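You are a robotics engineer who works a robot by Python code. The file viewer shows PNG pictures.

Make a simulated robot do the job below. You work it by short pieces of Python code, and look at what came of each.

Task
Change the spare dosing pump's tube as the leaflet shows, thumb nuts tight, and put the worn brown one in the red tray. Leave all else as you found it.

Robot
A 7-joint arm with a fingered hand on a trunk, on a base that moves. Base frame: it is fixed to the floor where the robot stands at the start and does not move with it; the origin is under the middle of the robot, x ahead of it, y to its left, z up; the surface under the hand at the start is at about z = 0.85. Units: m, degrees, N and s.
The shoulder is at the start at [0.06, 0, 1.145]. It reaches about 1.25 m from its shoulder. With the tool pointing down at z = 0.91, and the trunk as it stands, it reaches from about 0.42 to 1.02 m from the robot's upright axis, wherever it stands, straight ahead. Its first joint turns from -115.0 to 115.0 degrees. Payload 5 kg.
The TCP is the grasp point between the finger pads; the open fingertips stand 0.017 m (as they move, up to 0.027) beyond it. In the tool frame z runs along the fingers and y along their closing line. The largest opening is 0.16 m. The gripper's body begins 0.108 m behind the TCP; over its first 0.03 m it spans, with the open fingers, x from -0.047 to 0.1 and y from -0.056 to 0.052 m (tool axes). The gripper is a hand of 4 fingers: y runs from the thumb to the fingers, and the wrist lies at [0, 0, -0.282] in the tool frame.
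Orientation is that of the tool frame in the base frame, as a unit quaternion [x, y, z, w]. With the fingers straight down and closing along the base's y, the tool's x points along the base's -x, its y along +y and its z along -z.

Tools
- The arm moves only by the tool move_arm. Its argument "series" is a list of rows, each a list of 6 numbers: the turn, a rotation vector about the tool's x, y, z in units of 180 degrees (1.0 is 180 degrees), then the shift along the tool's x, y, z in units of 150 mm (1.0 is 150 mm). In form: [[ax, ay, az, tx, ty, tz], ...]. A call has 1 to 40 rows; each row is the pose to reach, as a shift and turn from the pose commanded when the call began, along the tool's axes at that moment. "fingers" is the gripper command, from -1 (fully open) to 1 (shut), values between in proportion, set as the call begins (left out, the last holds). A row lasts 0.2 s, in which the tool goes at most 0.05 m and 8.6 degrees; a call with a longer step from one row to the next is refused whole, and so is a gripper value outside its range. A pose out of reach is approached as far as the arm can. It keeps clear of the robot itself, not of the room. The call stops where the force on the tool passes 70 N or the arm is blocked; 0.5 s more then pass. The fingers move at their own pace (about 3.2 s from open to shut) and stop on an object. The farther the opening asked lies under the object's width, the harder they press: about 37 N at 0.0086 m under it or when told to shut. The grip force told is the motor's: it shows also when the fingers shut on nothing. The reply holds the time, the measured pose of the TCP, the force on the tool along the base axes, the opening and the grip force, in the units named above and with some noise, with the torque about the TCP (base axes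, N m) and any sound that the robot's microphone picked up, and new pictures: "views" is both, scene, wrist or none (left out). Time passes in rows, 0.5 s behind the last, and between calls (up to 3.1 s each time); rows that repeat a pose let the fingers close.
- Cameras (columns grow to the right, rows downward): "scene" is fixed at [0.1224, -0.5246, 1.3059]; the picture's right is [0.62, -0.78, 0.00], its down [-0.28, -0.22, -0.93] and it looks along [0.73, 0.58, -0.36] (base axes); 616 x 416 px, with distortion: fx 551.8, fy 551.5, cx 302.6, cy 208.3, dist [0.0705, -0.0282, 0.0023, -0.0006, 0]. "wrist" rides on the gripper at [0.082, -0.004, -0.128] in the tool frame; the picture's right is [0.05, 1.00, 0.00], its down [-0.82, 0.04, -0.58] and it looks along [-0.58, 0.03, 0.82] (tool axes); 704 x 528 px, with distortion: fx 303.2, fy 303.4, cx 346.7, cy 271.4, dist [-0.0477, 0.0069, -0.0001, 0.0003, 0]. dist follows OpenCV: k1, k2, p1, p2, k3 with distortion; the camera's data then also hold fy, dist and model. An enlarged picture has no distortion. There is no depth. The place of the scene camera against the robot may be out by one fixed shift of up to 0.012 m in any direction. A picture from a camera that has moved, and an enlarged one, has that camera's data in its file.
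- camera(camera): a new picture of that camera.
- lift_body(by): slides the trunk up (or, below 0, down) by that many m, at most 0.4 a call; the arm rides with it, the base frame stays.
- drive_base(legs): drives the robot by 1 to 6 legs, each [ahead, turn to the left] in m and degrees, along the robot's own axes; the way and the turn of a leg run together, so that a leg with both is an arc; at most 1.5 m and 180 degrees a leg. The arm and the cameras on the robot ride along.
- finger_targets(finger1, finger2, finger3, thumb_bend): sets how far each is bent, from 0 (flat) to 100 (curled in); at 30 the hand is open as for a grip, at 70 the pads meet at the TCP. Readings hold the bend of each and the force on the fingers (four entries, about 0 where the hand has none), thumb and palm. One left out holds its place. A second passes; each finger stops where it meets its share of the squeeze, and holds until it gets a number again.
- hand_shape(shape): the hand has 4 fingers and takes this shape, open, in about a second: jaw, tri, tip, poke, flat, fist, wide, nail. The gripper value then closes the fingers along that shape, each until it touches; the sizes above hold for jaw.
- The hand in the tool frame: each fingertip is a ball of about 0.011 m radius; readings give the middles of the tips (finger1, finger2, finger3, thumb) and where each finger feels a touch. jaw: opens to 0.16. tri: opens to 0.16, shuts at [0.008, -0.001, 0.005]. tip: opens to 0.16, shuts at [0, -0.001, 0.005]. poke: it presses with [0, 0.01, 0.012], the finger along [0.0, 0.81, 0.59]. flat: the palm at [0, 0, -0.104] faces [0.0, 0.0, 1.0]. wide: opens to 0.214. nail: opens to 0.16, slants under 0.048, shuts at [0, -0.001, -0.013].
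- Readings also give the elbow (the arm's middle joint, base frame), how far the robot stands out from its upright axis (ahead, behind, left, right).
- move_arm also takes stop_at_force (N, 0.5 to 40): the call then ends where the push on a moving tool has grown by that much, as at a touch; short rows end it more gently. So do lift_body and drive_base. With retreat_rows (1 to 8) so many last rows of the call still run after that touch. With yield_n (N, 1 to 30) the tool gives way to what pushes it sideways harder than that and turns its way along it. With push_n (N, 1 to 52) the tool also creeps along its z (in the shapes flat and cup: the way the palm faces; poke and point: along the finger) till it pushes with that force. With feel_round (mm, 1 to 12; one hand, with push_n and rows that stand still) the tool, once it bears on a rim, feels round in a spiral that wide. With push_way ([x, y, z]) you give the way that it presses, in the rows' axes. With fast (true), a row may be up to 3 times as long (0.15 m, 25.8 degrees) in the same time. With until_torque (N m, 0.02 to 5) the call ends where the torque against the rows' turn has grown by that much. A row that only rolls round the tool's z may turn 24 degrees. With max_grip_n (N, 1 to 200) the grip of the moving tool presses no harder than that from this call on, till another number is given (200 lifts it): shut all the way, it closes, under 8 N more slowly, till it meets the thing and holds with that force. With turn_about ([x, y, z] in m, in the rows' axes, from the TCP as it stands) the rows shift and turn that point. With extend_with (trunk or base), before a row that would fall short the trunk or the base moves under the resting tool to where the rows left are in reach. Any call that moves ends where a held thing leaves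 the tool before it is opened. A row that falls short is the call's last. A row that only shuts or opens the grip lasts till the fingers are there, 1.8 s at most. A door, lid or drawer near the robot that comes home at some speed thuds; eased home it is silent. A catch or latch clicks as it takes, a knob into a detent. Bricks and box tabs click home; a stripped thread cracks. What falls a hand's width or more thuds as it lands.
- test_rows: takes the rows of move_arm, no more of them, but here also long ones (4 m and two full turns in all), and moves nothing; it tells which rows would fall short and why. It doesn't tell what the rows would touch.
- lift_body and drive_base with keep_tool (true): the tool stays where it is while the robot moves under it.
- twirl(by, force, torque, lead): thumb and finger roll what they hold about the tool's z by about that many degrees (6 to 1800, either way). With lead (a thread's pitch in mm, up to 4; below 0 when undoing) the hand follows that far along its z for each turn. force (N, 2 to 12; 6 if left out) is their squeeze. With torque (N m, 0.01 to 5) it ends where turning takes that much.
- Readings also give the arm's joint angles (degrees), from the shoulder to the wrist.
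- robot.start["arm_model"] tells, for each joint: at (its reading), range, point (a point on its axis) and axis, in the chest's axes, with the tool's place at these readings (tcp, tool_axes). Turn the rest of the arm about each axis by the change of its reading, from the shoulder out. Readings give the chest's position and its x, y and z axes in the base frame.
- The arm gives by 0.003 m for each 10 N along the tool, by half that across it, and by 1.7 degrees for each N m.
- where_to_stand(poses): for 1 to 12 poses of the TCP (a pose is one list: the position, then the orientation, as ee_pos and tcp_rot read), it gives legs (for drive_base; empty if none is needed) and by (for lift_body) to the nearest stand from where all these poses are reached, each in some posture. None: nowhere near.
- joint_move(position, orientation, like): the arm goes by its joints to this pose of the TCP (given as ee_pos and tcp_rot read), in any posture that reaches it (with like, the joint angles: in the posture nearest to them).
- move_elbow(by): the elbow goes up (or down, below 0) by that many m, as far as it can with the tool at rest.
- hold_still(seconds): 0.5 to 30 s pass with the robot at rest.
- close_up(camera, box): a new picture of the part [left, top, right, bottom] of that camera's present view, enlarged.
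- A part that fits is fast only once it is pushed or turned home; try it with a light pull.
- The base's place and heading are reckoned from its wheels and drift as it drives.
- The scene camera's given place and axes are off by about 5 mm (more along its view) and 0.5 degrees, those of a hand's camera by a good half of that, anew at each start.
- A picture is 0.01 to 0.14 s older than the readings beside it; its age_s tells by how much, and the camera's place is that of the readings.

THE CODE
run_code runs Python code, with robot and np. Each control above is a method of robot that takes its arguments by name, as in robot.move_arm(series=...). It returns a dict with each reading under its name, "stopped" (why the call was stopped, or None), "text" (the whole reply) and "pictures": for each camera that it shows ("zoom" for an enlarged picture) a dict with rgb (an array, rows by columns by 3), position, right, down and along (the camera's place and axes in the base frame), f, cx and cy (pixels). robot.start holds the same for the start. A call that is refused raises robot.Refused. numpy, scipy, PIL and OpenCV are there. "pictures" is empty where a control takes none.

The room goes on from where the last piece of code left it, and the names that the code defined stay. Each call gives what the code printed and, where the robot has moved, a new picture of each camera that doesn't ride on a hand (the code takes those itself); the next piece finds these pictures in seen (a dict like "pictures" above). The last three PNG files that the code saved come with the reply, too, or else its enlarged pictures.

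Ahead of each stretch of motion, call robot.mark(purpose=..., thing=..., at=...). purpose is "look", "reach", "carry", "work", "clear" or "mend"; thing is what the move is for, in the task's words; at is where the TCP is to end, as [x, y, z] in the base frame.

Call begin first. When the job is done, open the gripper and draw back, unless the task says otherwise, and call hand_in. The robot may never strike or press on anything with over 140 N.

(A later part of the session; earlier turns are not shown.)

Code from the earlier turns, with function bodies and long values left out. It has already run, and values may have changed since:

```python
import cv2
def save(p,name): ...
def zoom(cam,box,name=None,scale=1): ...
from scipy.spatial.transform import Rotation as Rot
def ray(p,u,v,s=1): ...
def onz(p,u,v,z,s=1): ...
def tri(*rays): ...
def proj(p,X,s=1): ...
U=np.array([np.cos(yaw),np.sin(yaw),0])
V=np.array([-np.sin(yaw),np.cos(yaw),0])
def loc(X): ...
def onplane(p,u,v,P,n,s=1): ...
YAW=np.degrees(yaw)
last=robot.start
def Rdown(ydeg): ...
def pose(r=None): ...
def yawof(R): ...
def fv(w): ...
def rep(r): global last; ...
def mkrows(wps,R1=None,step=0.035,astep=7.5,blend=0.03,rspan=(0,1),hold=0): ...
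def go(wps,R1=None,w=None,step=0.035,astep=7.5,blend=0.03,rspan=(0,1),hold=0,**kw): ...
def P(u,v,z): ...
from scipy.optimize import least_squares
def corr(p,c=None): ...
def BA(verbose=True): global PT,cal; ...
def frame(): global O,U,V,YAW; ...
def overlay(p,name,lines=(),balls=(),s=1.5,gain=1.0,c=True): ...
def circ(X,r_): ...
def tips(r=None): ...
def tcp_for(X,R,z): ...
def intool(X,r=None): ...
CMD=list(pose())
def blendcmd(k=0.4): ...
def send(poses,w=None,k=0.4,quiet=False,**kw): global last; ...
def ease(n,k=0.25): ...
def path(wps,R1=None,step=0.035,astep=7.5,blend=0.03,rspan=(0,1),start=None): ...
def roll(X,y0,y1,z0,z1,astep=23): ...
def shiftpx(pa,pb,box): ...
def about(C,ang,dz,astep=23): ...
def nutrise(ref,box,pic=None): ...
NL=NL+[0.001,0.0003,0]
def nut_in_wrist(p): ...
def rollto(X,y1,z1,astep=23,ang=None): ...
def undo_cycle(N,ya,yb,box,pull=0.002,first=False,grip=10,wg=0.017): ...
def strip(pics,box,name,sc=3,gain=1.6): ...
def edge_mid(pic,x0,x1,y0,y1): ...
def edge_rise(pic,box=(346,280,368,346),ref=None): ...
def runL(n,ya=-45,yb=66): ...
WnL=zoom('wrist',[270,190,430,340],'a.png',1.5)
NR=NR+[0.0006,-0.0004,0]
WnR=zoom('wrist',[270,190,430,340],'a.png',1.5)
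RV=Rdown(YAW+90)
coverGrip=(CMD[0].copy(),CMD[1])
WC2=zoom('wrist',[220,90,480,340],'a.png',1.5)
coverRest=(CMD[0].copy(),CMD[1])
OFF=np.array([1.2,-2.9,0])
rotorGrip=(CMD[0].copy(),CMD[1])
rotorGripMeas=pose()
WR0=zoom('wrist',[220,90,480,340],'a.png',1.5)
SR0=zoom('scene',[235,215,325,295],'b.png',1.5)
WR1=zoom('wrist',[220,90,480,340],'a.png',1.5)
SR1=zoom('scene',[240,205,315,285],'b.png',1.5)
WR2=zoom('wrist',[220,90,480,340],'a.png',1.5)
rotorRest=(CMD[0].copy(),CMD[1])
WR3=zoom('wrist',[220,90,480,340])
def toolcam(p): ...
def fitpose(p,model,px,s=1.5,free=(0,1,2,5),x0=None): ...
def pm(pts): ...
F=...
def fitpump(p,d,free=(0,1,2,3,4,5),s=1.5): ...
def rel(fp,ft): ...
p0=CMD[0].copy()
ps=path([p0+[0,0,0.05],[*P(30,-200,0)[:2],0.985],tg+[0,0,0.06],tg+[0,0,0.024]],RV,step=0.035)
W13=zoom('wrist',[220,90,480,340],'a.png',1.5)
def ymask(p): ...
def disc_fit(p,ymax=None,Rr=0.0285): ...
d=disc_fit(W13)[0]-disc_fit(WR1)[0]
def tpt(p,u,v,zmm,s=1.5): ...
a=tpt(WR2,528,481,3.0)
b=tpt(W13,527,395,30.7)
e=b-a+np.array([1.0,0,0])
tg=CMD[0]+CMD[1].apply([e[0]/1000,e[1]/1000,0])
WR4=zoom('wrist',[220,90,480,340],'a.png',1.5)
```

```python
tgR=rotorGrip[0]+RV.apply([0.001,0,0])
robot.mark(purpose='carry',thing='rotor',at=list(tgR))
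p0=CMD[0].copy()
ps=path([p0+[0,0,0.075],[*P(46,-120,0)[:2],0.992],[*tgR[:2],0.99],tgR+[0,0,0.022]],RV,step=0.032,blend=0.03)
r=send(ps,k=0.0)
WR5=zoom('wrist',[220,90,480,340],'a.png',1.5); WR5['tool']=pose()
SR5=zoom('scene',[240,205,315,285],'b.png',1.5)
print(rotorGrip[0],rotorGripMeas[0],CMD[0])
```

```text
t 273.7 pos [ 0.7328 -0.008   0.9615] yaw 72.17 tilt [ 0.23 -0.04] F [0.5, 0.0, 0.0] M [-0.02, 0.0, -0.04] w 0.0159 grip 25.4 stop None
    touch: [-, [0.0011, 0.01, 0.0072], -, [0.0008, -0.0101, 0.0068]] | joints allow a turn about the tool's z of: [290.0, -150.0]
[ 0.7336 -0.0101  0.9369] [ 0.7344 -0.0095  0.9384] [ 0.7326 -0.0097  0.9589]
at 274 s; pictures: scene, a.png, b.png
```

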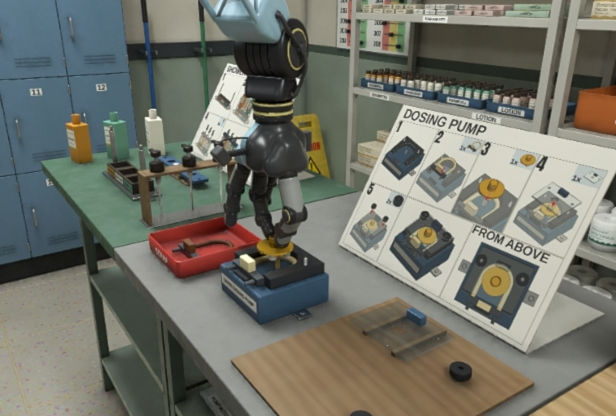

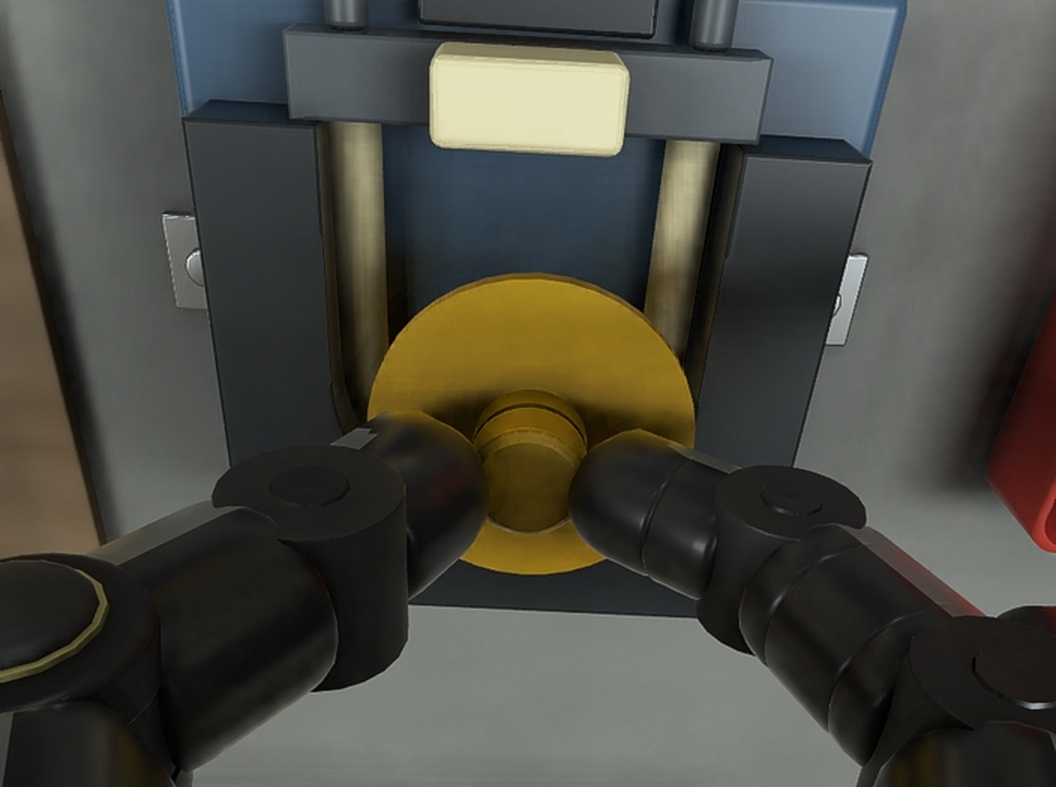

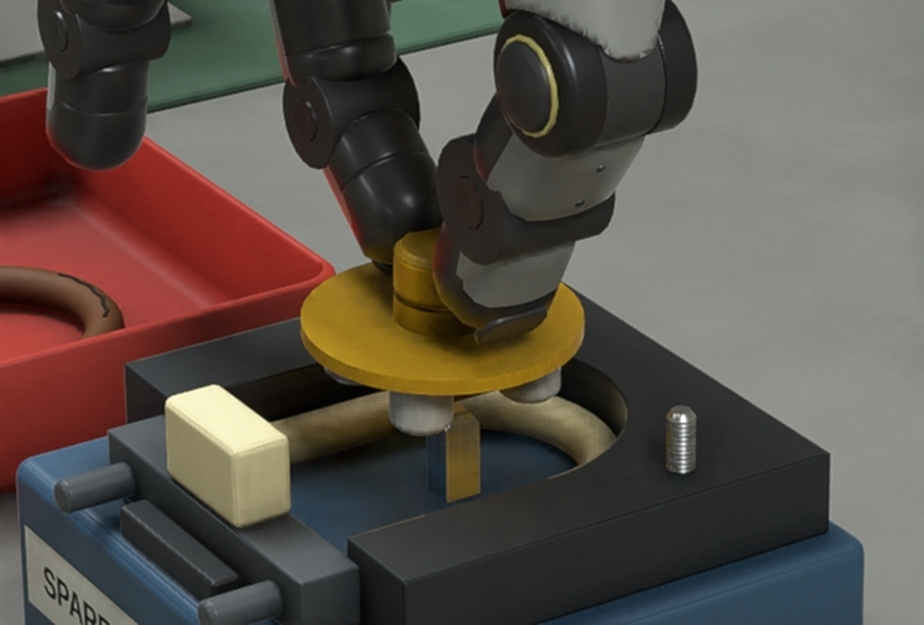

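```python
F.update(bR=(44.8,-75.8,-60.3),bL=(44.8,75.8,-60.3),iR=(0,-35.4,0),iL=(0,35.4,0))
a,ea=fitpump(WR0,dict(FR=(147,145),FL=(934,189),FRb=(181,121),FLb=(895,162),iR=(299,152),iL=(789,181)),(0,1,2,5))
b,eb=fitpump(WR5,dict(FR=(184,118),FL=(871,162),FRb=(209,100),FLb=(843,141),iR=(316,125),iL=(745,153)),(0,1,2,5))
ka=tpt(WR0,528,482,3.0); kb=tpt(WR5,529.5,487,2.7)
print(a,ea,b,eb)
print(rel(a,np.r_[ka,0,0,0]),rel(b,np.r_[kb,0,0,0]))
# back edge check: pump's rear top edge in both
for p,f,q in ((WR0,a,(500,674)),(WR5,b,(500,608))): print(tpt(p,*q,f[2]), f[0]-97)
for nm,pic,q in (('seated',SR0,(431,352)),('hover',SR5,(443,325)),('lifted',SR1,(446.5,241))):
    n=np.array([0.52,0.85,0]); n=U*0.55+V*0.83
    print(nm,loc(onplane(corr(pic),*q,P(44.6,0,0),n,1.5)).round(1))
```

```text
[45.83 -4.29 18.97  0.    0.   -0.07] 1.05 [44.06 -4.48 43.11  0.    0.    0.46] 1.15
(array([43.42,  0.03, 15.97]), array([0.  , 0.  , 0.07])) (array([42.72,  2.39, 40.41]), array([ 0.  ,  0.  , -0.46]))
[-52.3355  -6.6205  18.97  ] -51.17
[-54.19   -5.781  43.11 ] -52.94
seated [44.2  0.3 -4.1]
hover [43.3  0.9 19.2]
lifted [44.1  0.3 37.6]
at 274 s; pictures: none, as the robot has not moved
```

```python
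tg=CMD[0]+U*0.0005-V*0.0018; z0=pose()[0][2]; tg[2]=CMD[0][2]-0.027
Rr=Rdown(YAW+90-0.2)
r=send(path([tg+[0,0,0.023],tg],Rr,step=0.004,blend=0.002,rspan=(0,0.3)),stop_at_force=5,k=0.0)
print('sank',z0-pose()[0][2])
WR6=zoom('wrist',[220,90,480,340],'a.png',1.5); WR6['tool']=pose()
SR6=zoom('scene',[235,215,325,295],'b.png',1.5)
```

```text
t 276.4 pos [ 0.7333 -0.0105  0.9373] yaw 71.81 tilt [ 0.3  -0.28] F [-0.4, -0.4, 2.6] M [-0.04, 0.0, 0.0] w 0.016 grip 24.9 stop stopped in row 10: the force on the tool changed by as much as was asked; the commanded pose now lies on the row's line, as far along as the tool got
    touch: [-, [0.0009, 0.0099, 0.0067], -, [0.001, -0.0096, 0.007]] | joints allow a turn about the tool's z of: [290.0, -150.0] | stopped in row 10: the force on the tool changed by as much as was asked; the commanded pose now lies on the row's line, as far along as the tool got
sank 0.0242
at 276 s; pictures: scene, a.png, b.png
```

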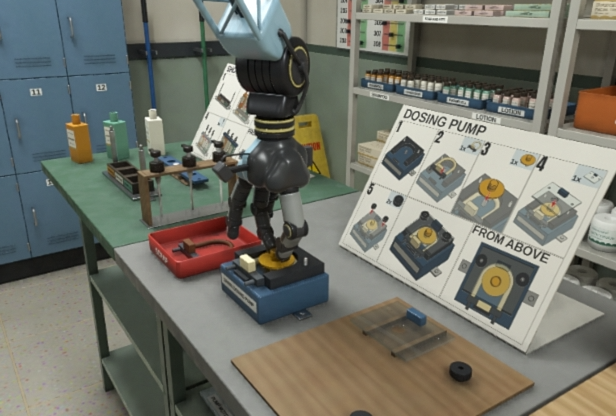

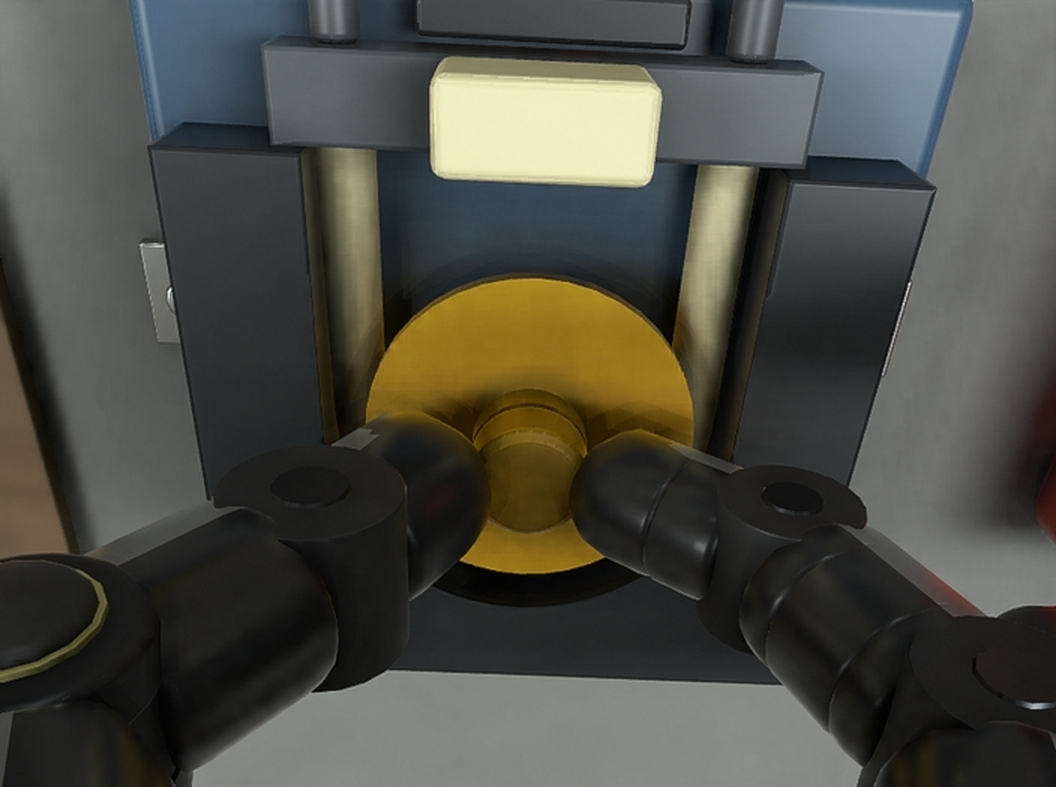

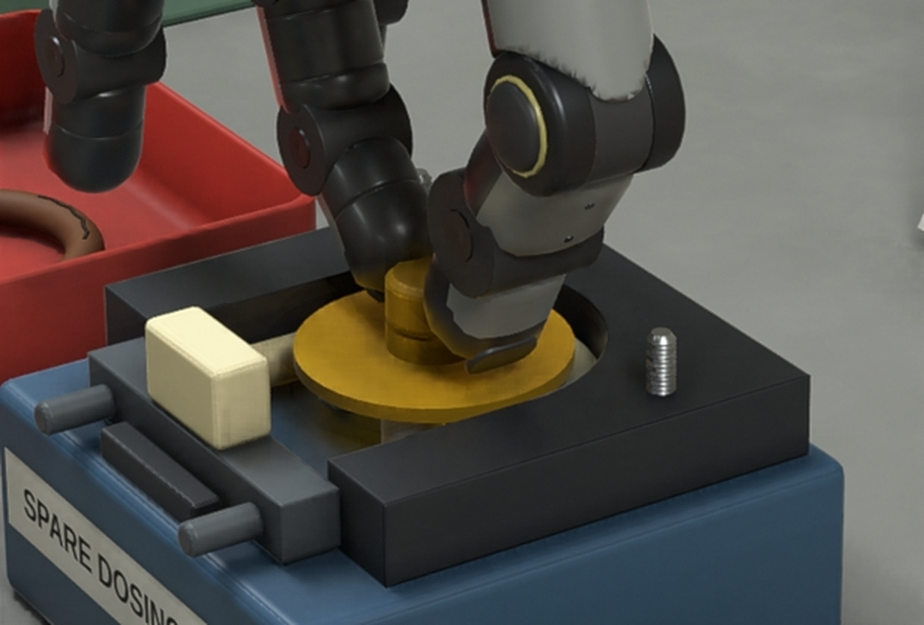

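```python
robot.mark(purpose='clear',thing='rotor',at=list(CMD[0]+[0,0,0.05]))
r=send([tuple(CMD)],w=0.029,k=0.0)
tg=coverRest[0].copy()
robot.mark(purpose='reach',thing='pump cover',at=list(tg))
p0=CMD[0].copy()
ps=path([p0+[0,0,0.048],[*P(140,-120,0)[:2],0.985],tg+[0,0,0.065],tg+[0,0,0.024]],RV,step=0.035)
r=send(ps,w=0.036,k=0.0)
W14=zoom('wrist',[220,90,480,340],'a.png',1.5); W14['tool']=pose()
S14=zoom('scene',[235,215,325,295],'b.png',1.5)
```

```text
t 277.9 pos [ 0.7336 -0.0106  0.9364] yaw 71.81 tilt [ 0.21 -0.15] F [0.3, -0.3, 0.1] M [-0.02, 0.01, 0.01] w 0.0294 grip 0.1 stop None
    mean force: [-0.08, -0.03, 1.13] | joints allow a turn about the tool's z of: [290.0, -150.0]
t 280.9 pos [ 0.7748 -0.2417  0.9098] yaw 71.81 tilt [-0.1   0.13] F [0.7, 0.3, -0.5] M [0.03, 0.02, -0.01] w 0.0351 grip 0.0 stop None
    joints allow a turn about the tool's z of: [300.0, -120.0]
at 281 s; pictures: scene, a.png, b.png
```

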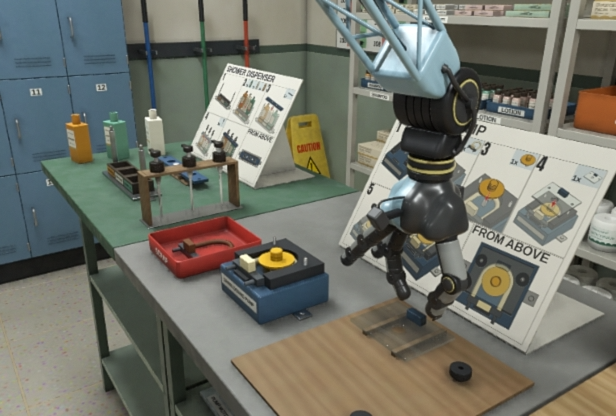

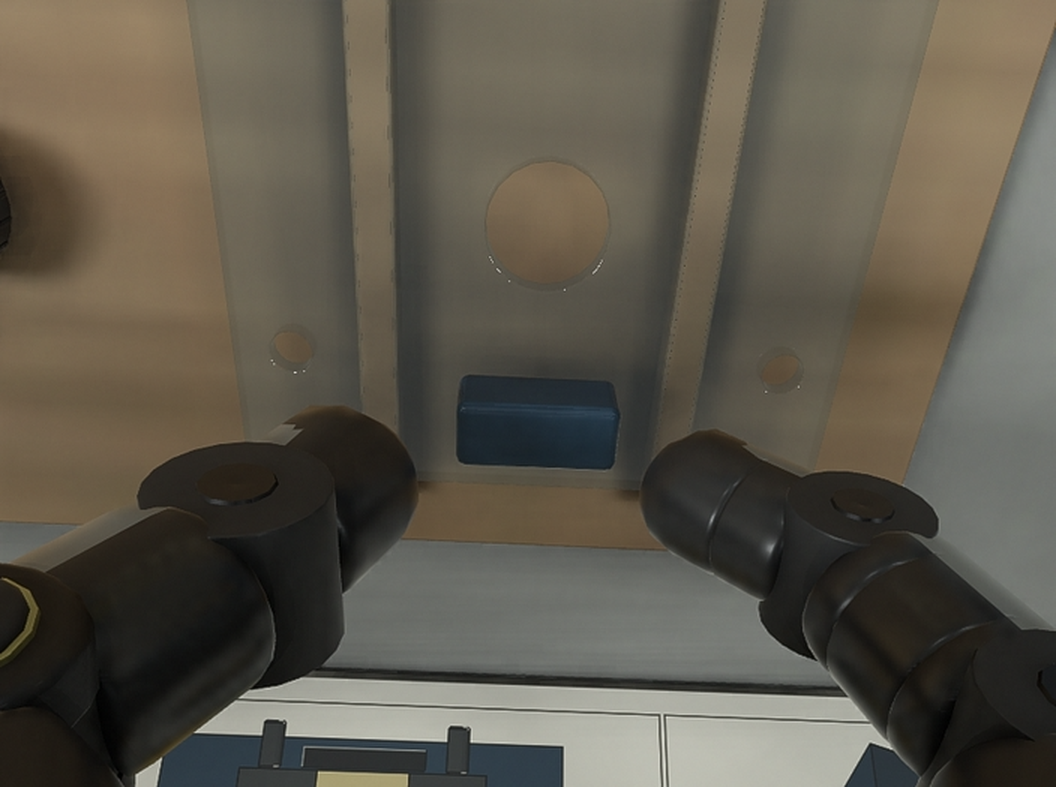

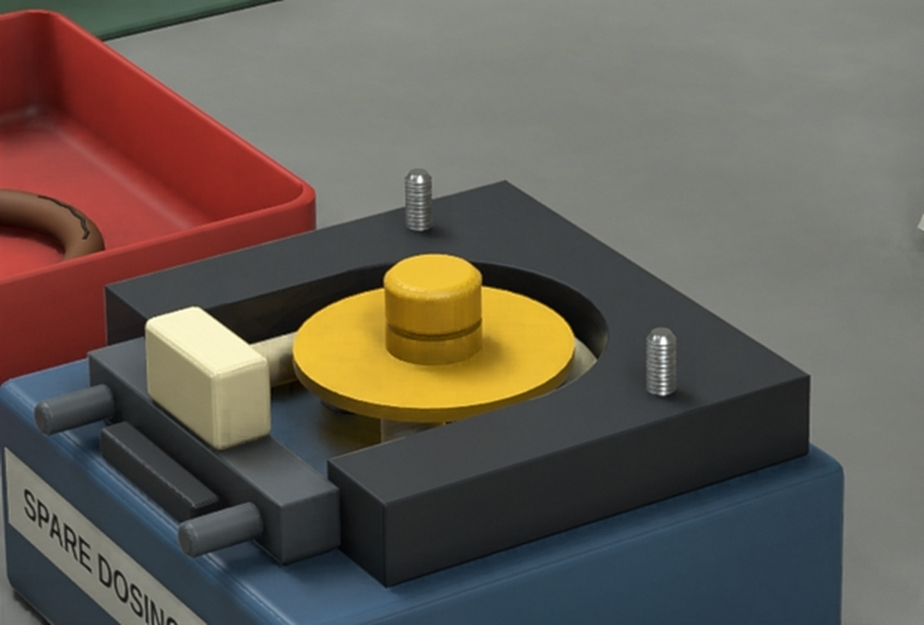

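```python
cm=pm([(44.6,0,2.2),(69,-46.3,2.2),(69,46.3,2.2),(71.3,-14,18.5),(71.3,14,18.5)])
c2,e2=fitpose(WC2,cm,[(541,259),(256,396),(803,422),(444,465),(617,470)],x0=[70,0,20,0,0,0])
c14,e14=fitpose(W14,cm,[(547,223),(292,348),(780,371),(457,406),(620,413)],x0=[70,0,20,0,0,0])
print(c2,e2,c14,e14)
def hpt(f): return f[:3]+Rot.from_rotvec(np.radians(f[3:])).apply([-77.3,0,-18.9])
e=hpt(c14)-hpt(c2); print(e)
tg=CMD[0]+CMD[1].apply([e[0]/1000,e[1]/1000,0]); tg[2]=CMD[0][2]-(e[2]-0.5)/1000
print(tg,coverRest[0])
assert np.linalg.norm(tg-coverRest[0])<0.005
r=send(path([tg+[0,0,0.014],tg],RV,step=0.008,blend=0.006),stop_at_force=3,k=0.0)
r=send([tuple(CMD)],w=0.010,max_grip_n=28,k=0.0)
print(last['finger forces'],last['fingertips'])
WC3=zoom('wrist',[220,90,480,340],'a.png',1.5); WC3['tool']=pose()
```

```text
[76.49 -1.51 20.97  0.    0.    0.01] 2.02 [77.63 -0.4  42.23  0.    0.   -0.12] 1.56
[ 1.1402  1.2854 21.26  ]
[ 0.7742 -0.2376  0.8906] [ 0.7749 -0.2392  0.8874]
t 282.3 pos [ 0.7731 -0.2397  0.8901] yaw 71.81 tilt [-0.1   0.13] F [-0.9, 0.6, -0.8] M [0.03, -0.02, -0.03] w 0.0351 grip 0.1 stop None
    joints allow a turn about the tool's z of: [300.0, -120.0]
t 283.6 pos [ 0.7731 -0.2394  0.8899] yaw 71.81 tilt [0. 0.] F [-0.5, 0.3, 0.2] M [0.01, -0.06, -0.01] w 0.0249 grip 28.2 stop None
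    mean force: [0.11, -0.27, 0.44] | touch: [-, [0.0006, 0.0151, 0.0055], -, [0.0003, -0.0153, 0.0039]] | joints allow a turn about the tool's z of: [300.0, -120.0]
[0.0, 26.8, 0.0, 0.1, 26.7, 0.1] [[0.0304, 0.1106, -0.0033], [0.0, 0.0224, 0.0063], [-0.0295, 0.1066, -0.0008], [0.0005, -0.0236, 0.0029]]
at 284 s; pictures: scene, a.png
```

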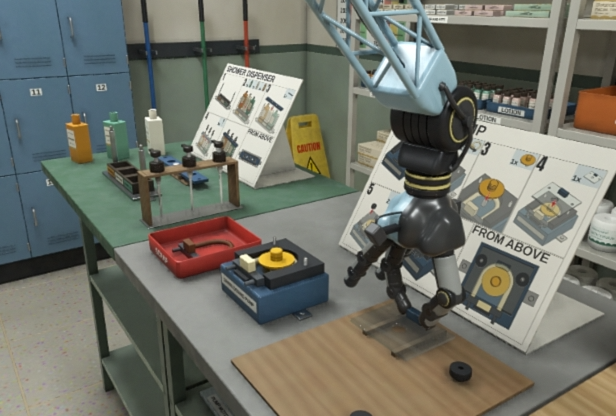

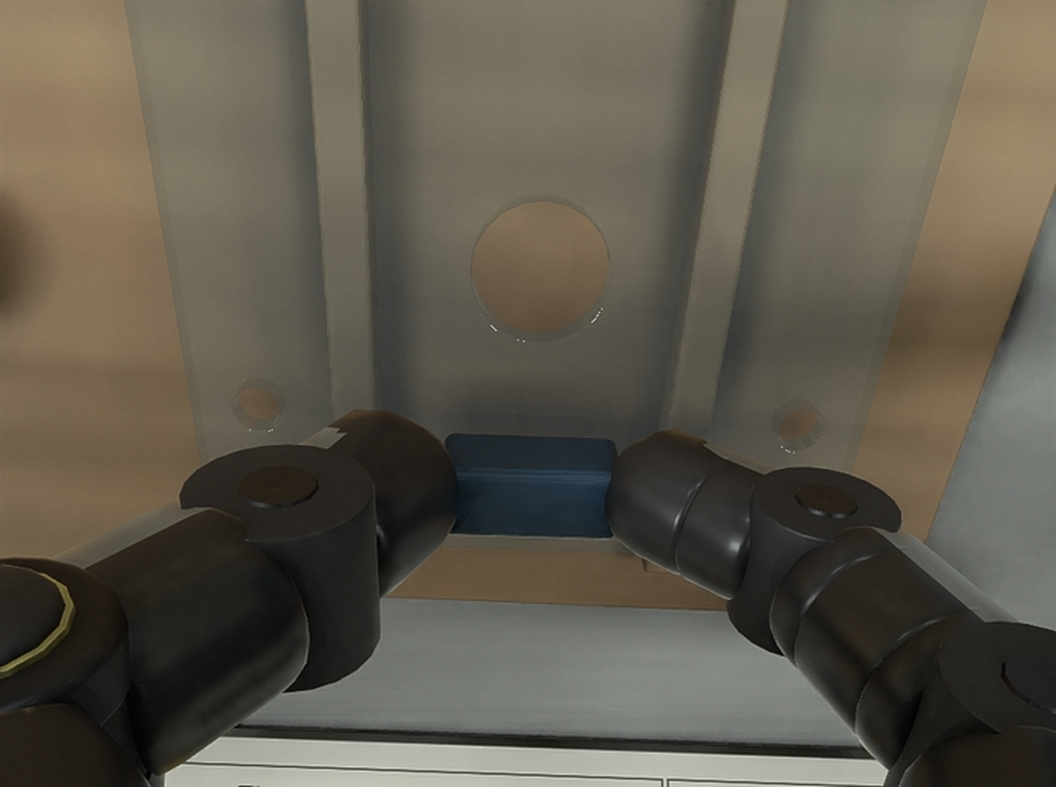

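```python
tgC=coverGrip[0]+RV.apply([0.0015,-0.0008,0])+[0,0,0.001]
robot.mark(purpose='carry',thing='pump cover',at=list(tgC))
p0=CMD[0].copy()
ps=path([p0+[0,0,0.085],[*tgC[:2],0.985],tgC+[0,0,0.017]],RV,step=0.03,blend=0.035)
r=send(ps,k=0.0)
WC4=zoom('wrist',[220,90,480,340],'a.png',1.5); WC4['tool']=pose()
SC4=zoom('scene',[240,205,325,275],'b.png',1.5)
```

```text
t 286.8 pos [ 0.7631 -0.021   0.9577] yaw 71.58 tilt [-0.09  0.13] F [-0.4, -0.2, -0.2] M [0.0, -0.03, -0.01] w 0.0249 grip 27.8 stop None
    touch: [-, [-0.0004, 0.0145, 0.0066], -, [0.0002, -0.0158, 0.0039]] | joints allow a turn about the tool's z of: [290.0, -140.0]
at 287 s; pictures: scene, a.png, b.png
```

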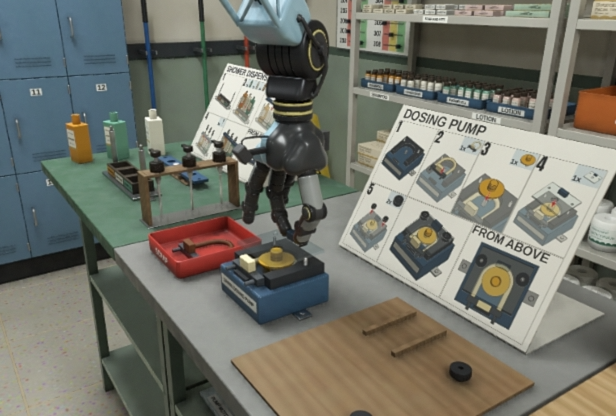

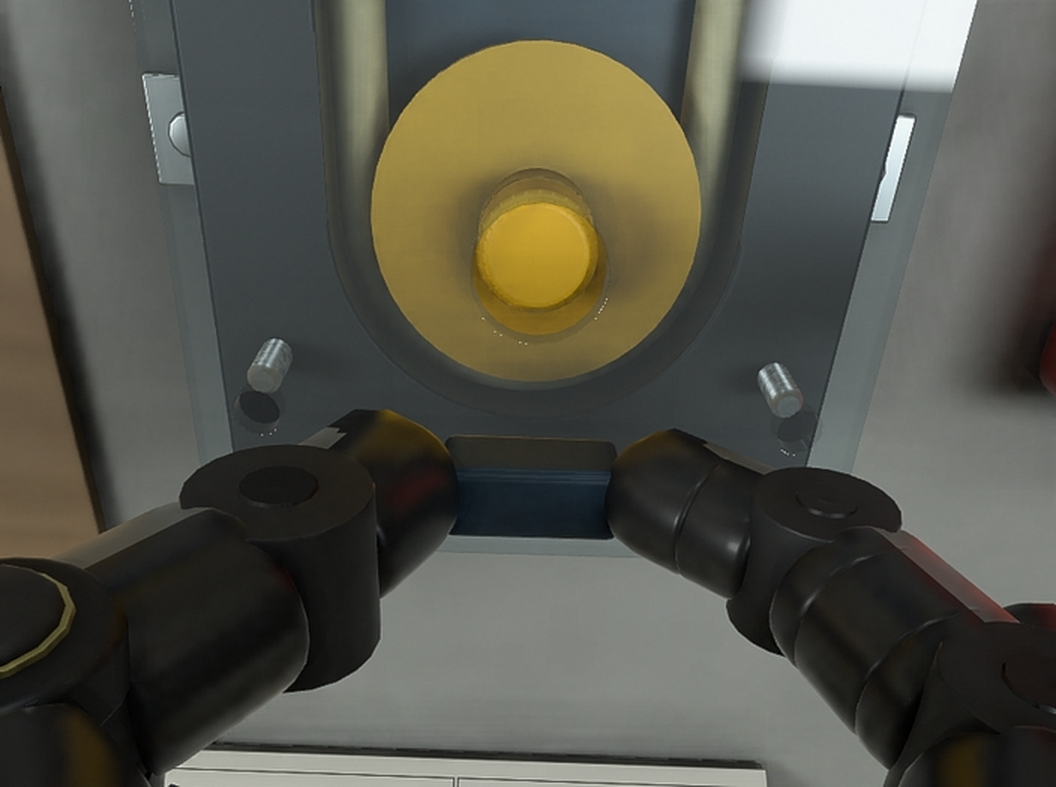

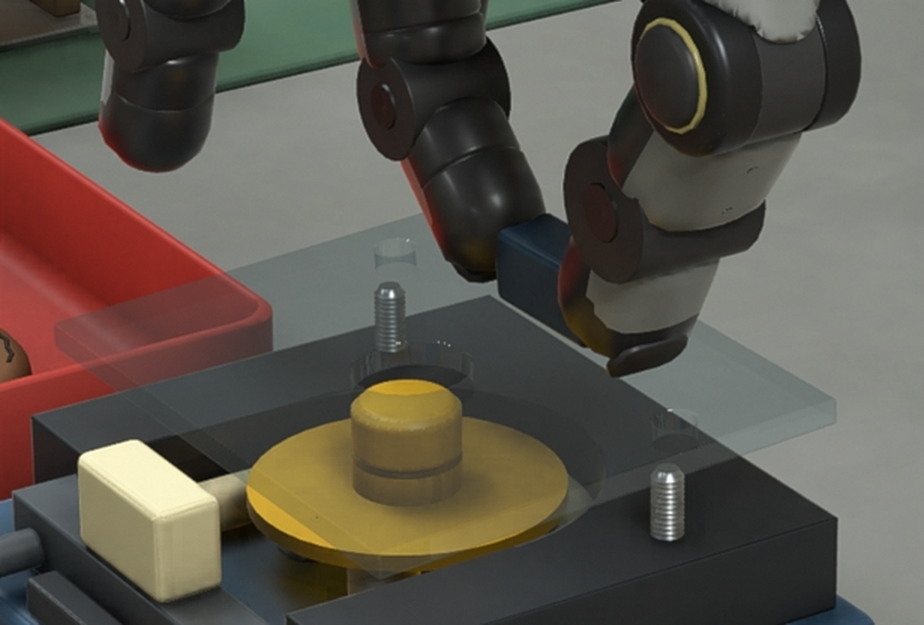

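```python
a,ea=fitpump(WC4,dict(sR=(263,382),sL=(787,407),kn=(537,258)),(0,1,2,5))
c,ec=fitpose(WC4,cm[:3],[(540,267),(259,404),(797,426)],x0=[70,0,20,0,0,0])
print(a,ea,c,ec)
def mid(f): return f[:3]+Rot.from_rotvec(np.radians(f[3:])).apply([-69,0,0])
d=mid(c)-mid(a); print('cover - pump (u,v,z)',-d[0],d[1],-d[2],'yaw',c[5]-a[5])
SC4c=corr(SC4)
for nm,hs,hw,ss,sw in (('L',(395.5,254),(797,426),(389.5,284),(787,407)),('R',(675,424),(259,404),(668,467),(263,382))):
    H_,e1=tri(ray(SC4c,*hs,1.5),ray(corr(WC4),*hw,1.5)); S_,e2=tri(ray(SC4c,*ss,1.5),ray(corr(WC4),*sw,1.5))
    print(nm,loc(H_).round(1),loc(S_).round(1),(loc(H_)-loc(S_)).round(2),np.round(np.array([e1[0],e2[0]])*1000,2))
```

```text
[74.68 -1.12 38.72  0.    0.   -0.11] 1.01 [74.46 -1.08 21.39  0.    0.   -0.49] 2.07
cover - pump (u,v,z) 0.2176038947160066 0.4976182181428509 17.33 yaw -0.38
L [71.1 45.4 19.3] [69.8 44.8 13.9] [1.3  0.52 5.43] [0.9  1.28]
R [ 71.6 -45.5  20.1] [ 70.3 -46.1  12.9] [1.27 0.63 7.22] [0.53 1.09]
at 287 s; pictures: none, as the robot has not moved
```

```python
tg=CMD[0]-U*0.0009-V*0.0004; z0=pose()[0][2]; tg[2]=CMD[0][2]-0.021
r=send(path([tg+[0,0,0.019],tg],RV,step=0.0035,blend=0.001),stop_at_force=4,k=0.0)
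print('sank',z0-pose()[0][2])
WC5=zoom('wrist',[220,90,480,340],'a.png',1.5); WC5['tool']=pose()
SC5=zoom('scene',[235,215,335,295],'b.png',1.5)
```

```text
t 289.0 pos [ 0.7635 -0.0204  0.9422] yaw 71.70 tilt [-0.08  0.24] F [-0.6, 0.0, 2.1] M [0.06, -0.05, -0.01] w 0.025 grip 27.6 stop stopped in row 9: the force on the tool changed by as much as was asked; the commanded pose now lies on the row's line, as far along as the tool got
    touch: [-, [0.0001, 0.0151, 0.0066], -, [-0.0005, -0.0152, 0.0035]] | joints allow a turn about the tool's z of: [290.0, -140.0] | stopped in row 9: the force on the tool changed by as much as was asked; the commanded pose now lies on the row's line, as far along as the tool got
sank 0.015499999999999958
at 289 s; pictures: scene, a.png, b.png
```

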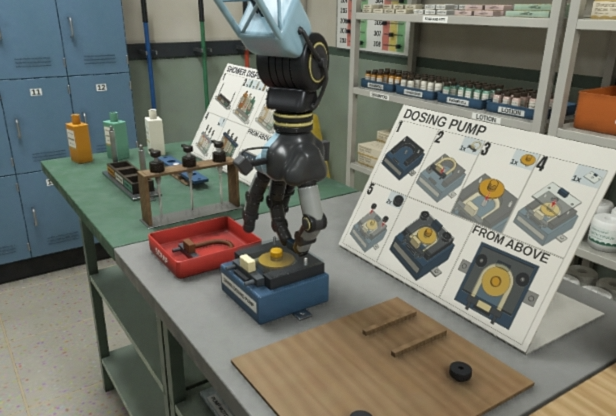

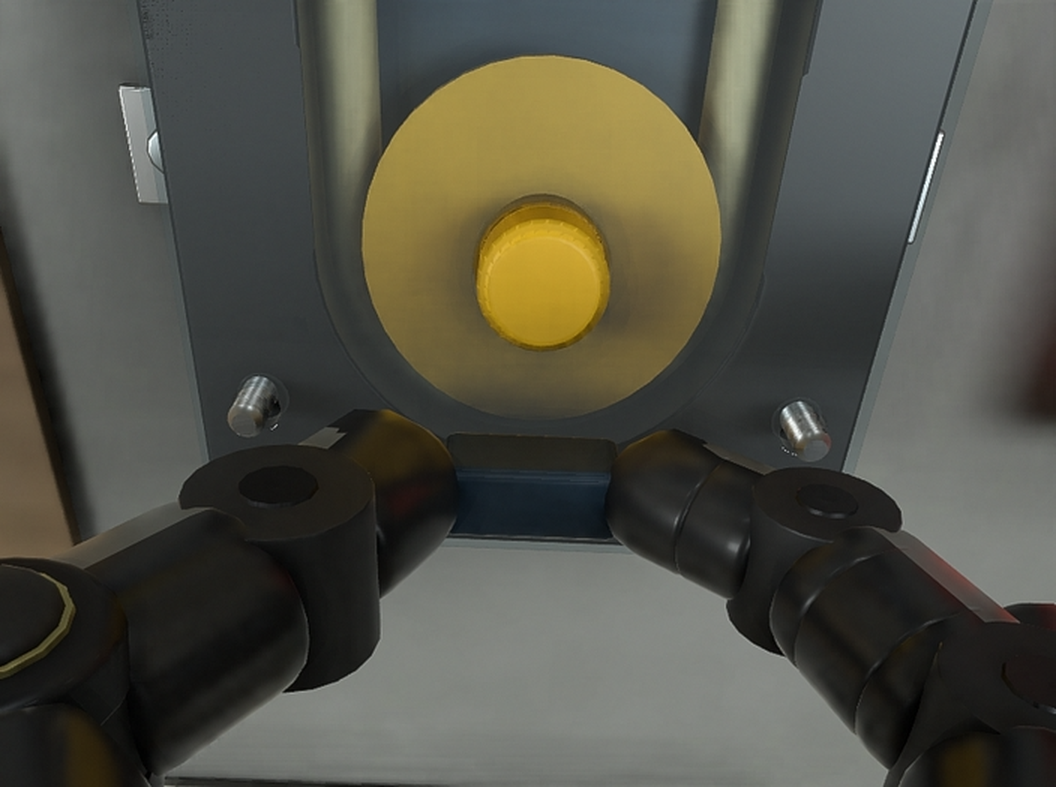

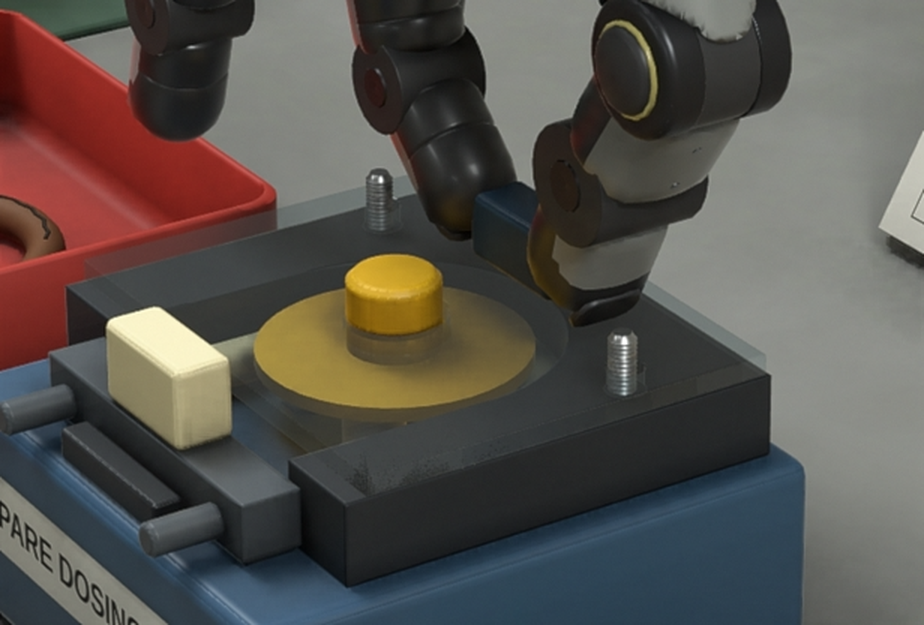

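```python
robot.mark(purpose='clear',thing='pump cover',at=list(CMD[0]+[0,0,0.05]))
r=send([tuple(CMD)],w=0.035,k=0.0)
def nutworld(p,b):
    t=tpt(p,*b,2.0)-OFF+np.array([0,-1.0,0]); pp,RR=p['tool']; return pp+RR.apply(t/1000)
nR=nutworld(WnR,(526.5,282.7)); nL=nutworld(WnL,(529.5,288.7)); print(nR,nL,loc(nR),loc(nL))
R45=Rdown(YAW+45)
tg=tcp_for(nR,R45,0.8775)
robot.mark(purpose='reach',thing='right thumb nut',at=list(tg))
p0=CMD[0].copy()
ps=path([p0+[0,0,0.045],[*P(10,-220,0)[:2],0.985],tg+[0,0,0.065],tg+[0,0,0.022]],R45,step=0.04,rspan=(0.12,0.9))
r=send(ps,k=0.0)
W15=zoom('wrist',[270,170,430,320],'a.png',1.5); W15['tool']=pose()
S15=zoom('scene',[240,205,315,270],'b.png',1.5)
print(nut_in_wrist(W15))
```

```text
t 290.5 pos [ 0.7635 -0.0203  0.9419] yaw 71.70 tilt [-0.09  0.13] F [0.1, -0.1, 0.6] M [0.03, 0.03, 0.0] w 0.0346 grip 0.1 stop None
    mean force: [0.08, 0.03, 0.98] | touch: [-, [-0.0019, 0.0271, 0.0189], -, -] | joints allow a turn about the tool's z of: [290.0, -140.0]
[ 0.5554 -0.2846  0.8751] [ 0.7091 -0.334   0.8731] [ -36.8301 -314.9879  -46.1198] [ 124.6559 -314.096   -48.1174]
t 293.8 pos [ 0.5554 -0.2846  0.9019] yaw 26.91 tilt [-0.04  0.16] F [0.2, -0.3, -0.3] M [0.0, -0.02, -0.02] w 0.0342 grip 0.0 stop None
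    joints allow a turn about the tool's z of: [280.0, -170.0]
(np.float64(541.5), np.float64(288.0), np.float64(66.0))
at 294 s; pictures: scene, a.png, b.png
```

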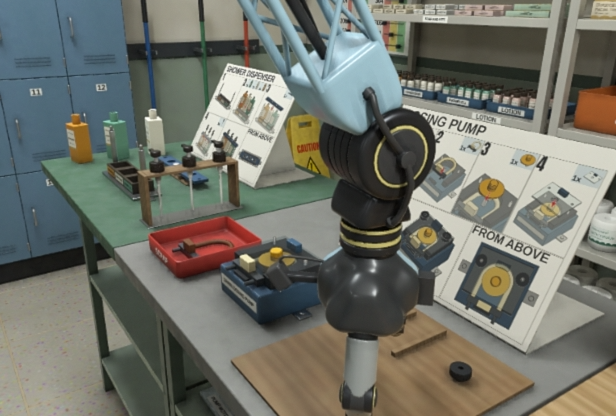

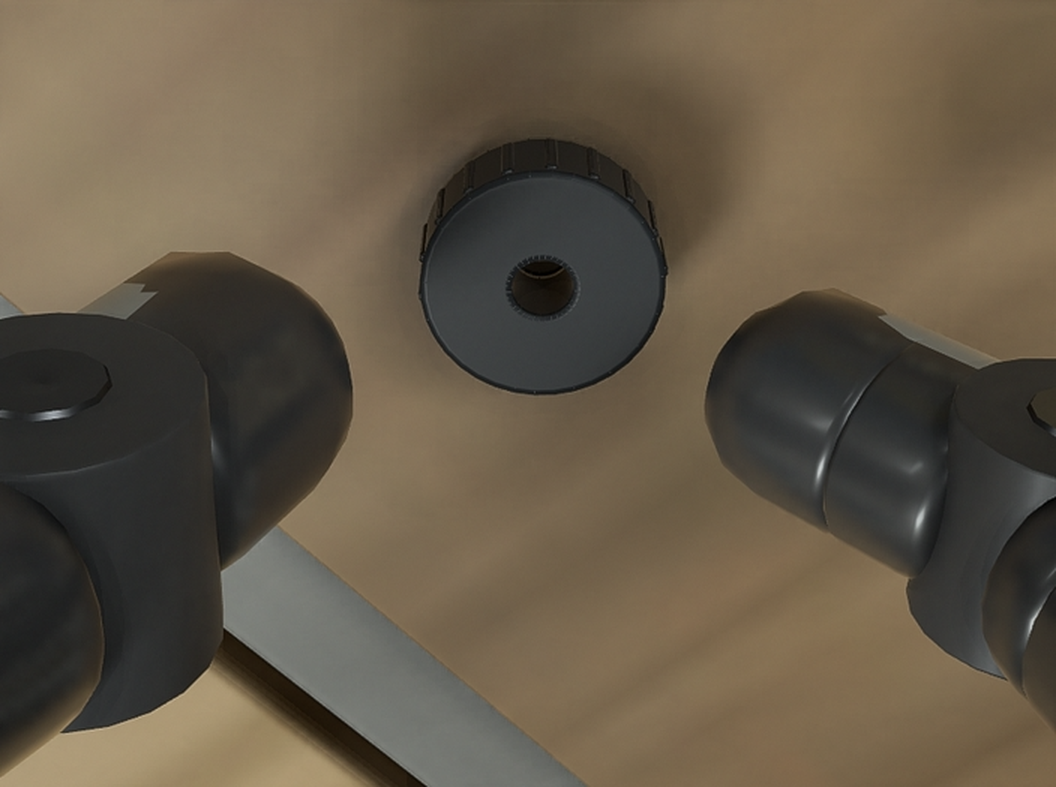

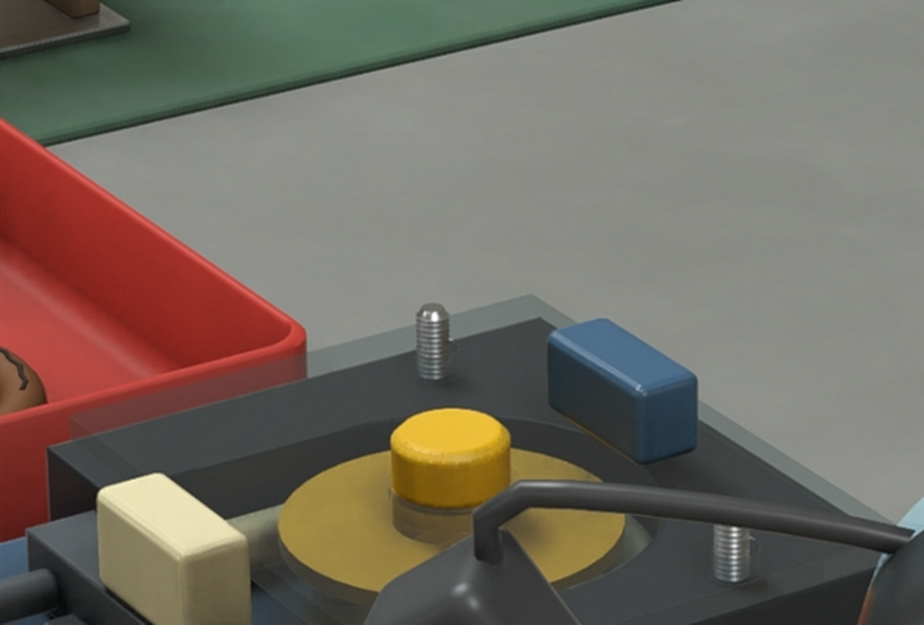

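```python
def nutfit(p,c,l,r_,s=1.5,Rn=0.0131):
    t=toolcam(p)
    def res(x):
        X=x/1000; pts=np.array([proj(t,a,s) for a in circ(X,Rn)])
        return np.r_[proj(t,X,s)-c,(pts[:,0].max()-pts[:,0].min())-(r_-l)]
    return least_squares(res,[0,0,10.]).x.round(2)
g=nutfit(WnR,(526.5,282.7),388,665); g2=nutfit(WnL,(529.5,288.7),389,670); h=nutfit(W15,(542.5,288),420,666); print(g,g2,h)
REF=(g+g2)/2
e=h-REF; print(e)
tg=CMD[0]+CMD[1].apply([e[0]/1000,e[1]/1000,0]); tg[2]=CMD[0][2]-np.clip(e[2],20,25)/1000
print(tg)
r=send(path([tg+[0,0,0.014],tg],R45,step=0.007,blend=0.006),stop_at_force=2.5,k=0.0)
r=send([tuple(CMD)],w=0.017,max_grip_n=12,k=0.0)
print(last['finger forces'],last['fingertips'])
W16=zoom('wrist',[270,190,430,340],'a.png',1.5); W16['tool']=pose(); print(nut_in_wrist(W16))
```

```text
[ 0.94 -3.21  4.13] [ 1.23 -2.56  1.19] [-0.43 -0.98 26.58]
[-1.515  1.905 23.92 ]
[ 0.5587 -0.2846  0.8756]
t 295.5 pos [ 0.5561 -0.2864  0.8748] yaw 26.91 tilt [-0.2   0.12] F [0.5, 0.3, 0.2] M [0.01, -0.01, -0.03] w 0.0342 grip 0.1 stop None
    joints allow a turn about the tool's z of: [280.0, -170.0]
t 296.8 pos [ 0.5561 -0.2865  0.8748] yaw 26.91 tilt [-0.04  0.16] F [0.8, -0.3, -0.7] M [-0.03, 0.01, -0.01] w 0.0223 grip 12.2 stop None
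    mean force: [-0.15, 0.0, 0.33] | touch: [-, [0.001, 0.0131, 0.0057], -, [0.0022, -0.0148, 0.0036]] | joints allow a turn about the tool's z of: [280.0, -170.0]
[0.0, 10.4, 0.0, 0.0, 10.4, 0.0] [[0.0307, 0.1129, -0.0043], [0.0004, 0.02, 0.0061], [-0.03, 0.109, -0.0015], [0.0005, -0.0237, 0.004]]
(np.float64(520.5), np.float64(284.25), np.float64(75.0))
at 297 s; pictures: scene, a.png
```

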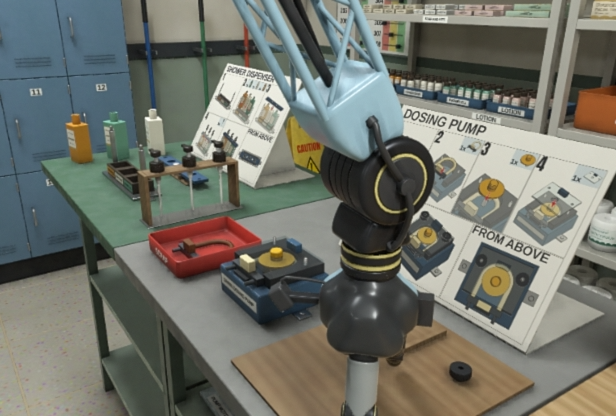

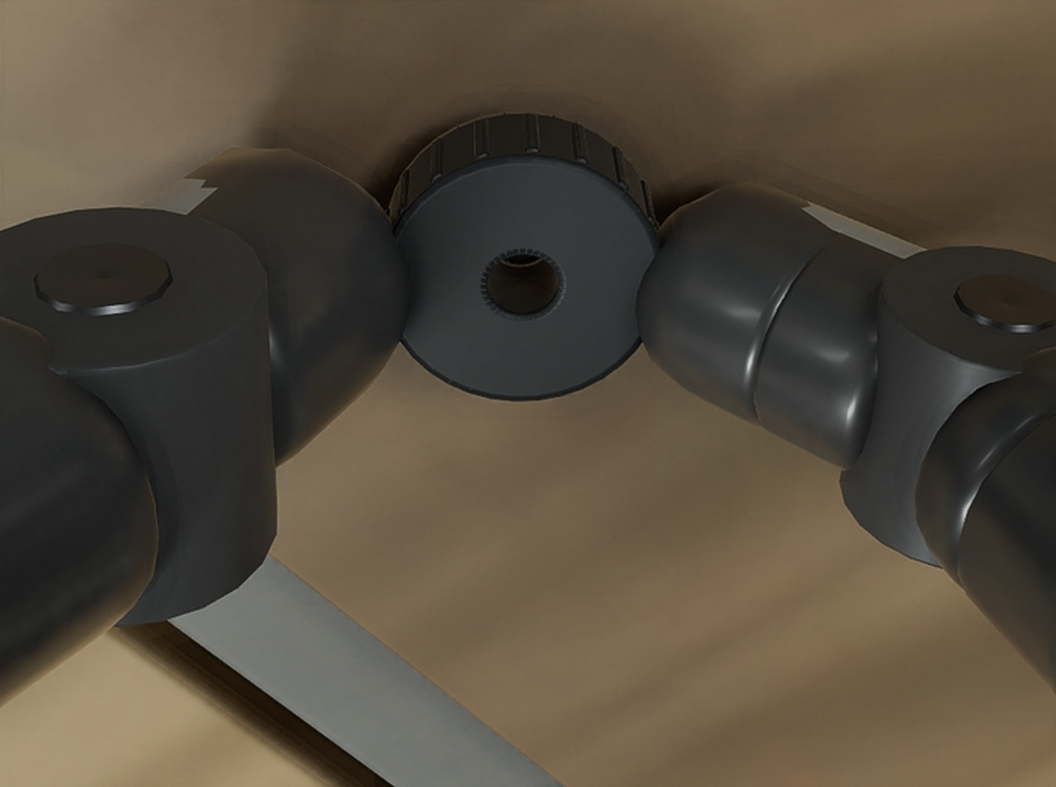

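```python
print(NR,NL)
tg=NR-R45.apply([0.0012,-0.0010,0]); tg[2]=0.9555
robot.mark(purpose='carry',thing='right thumb nut',at=[tg[0],tg[1],0.9462])
p0=CMD[0].copy()
ps=path([p0+[0,0,0.085],[*P(45,-120,0)[:2],0.99],tg+[0,0,0.03],tg],R45,step=0.035,blend=0.03)
r=send(ps,k=0.0)
W17=zoom('wrist',[250,150,450,340],'a.png',1.5); W17['tool']=pose()
S17=zoom('scene',[275,230,335,285],'b.png',1.5)
```

```text
[ 0.7411 -0.0621  0.9405] [0.7696 0.0261 0.941 ]
t 300.3 pos [ 0.7423 -0.064   0.9545] yaw 26.91 tilt [-0.2   0.12] F [-0.3, 0.1, -0.4] M [0.04, -0.01, 0.02] w 0.0223 grip 12.0 stop None
    touch: [-, [0.0011, 0.0132, 0.006], -, [0.002, -0.0135, 0.0045]] | joints allow a turn about the tool's z of: [250.0, -190.0]
at 300 s; pictures: scene, a.png, b.png
```

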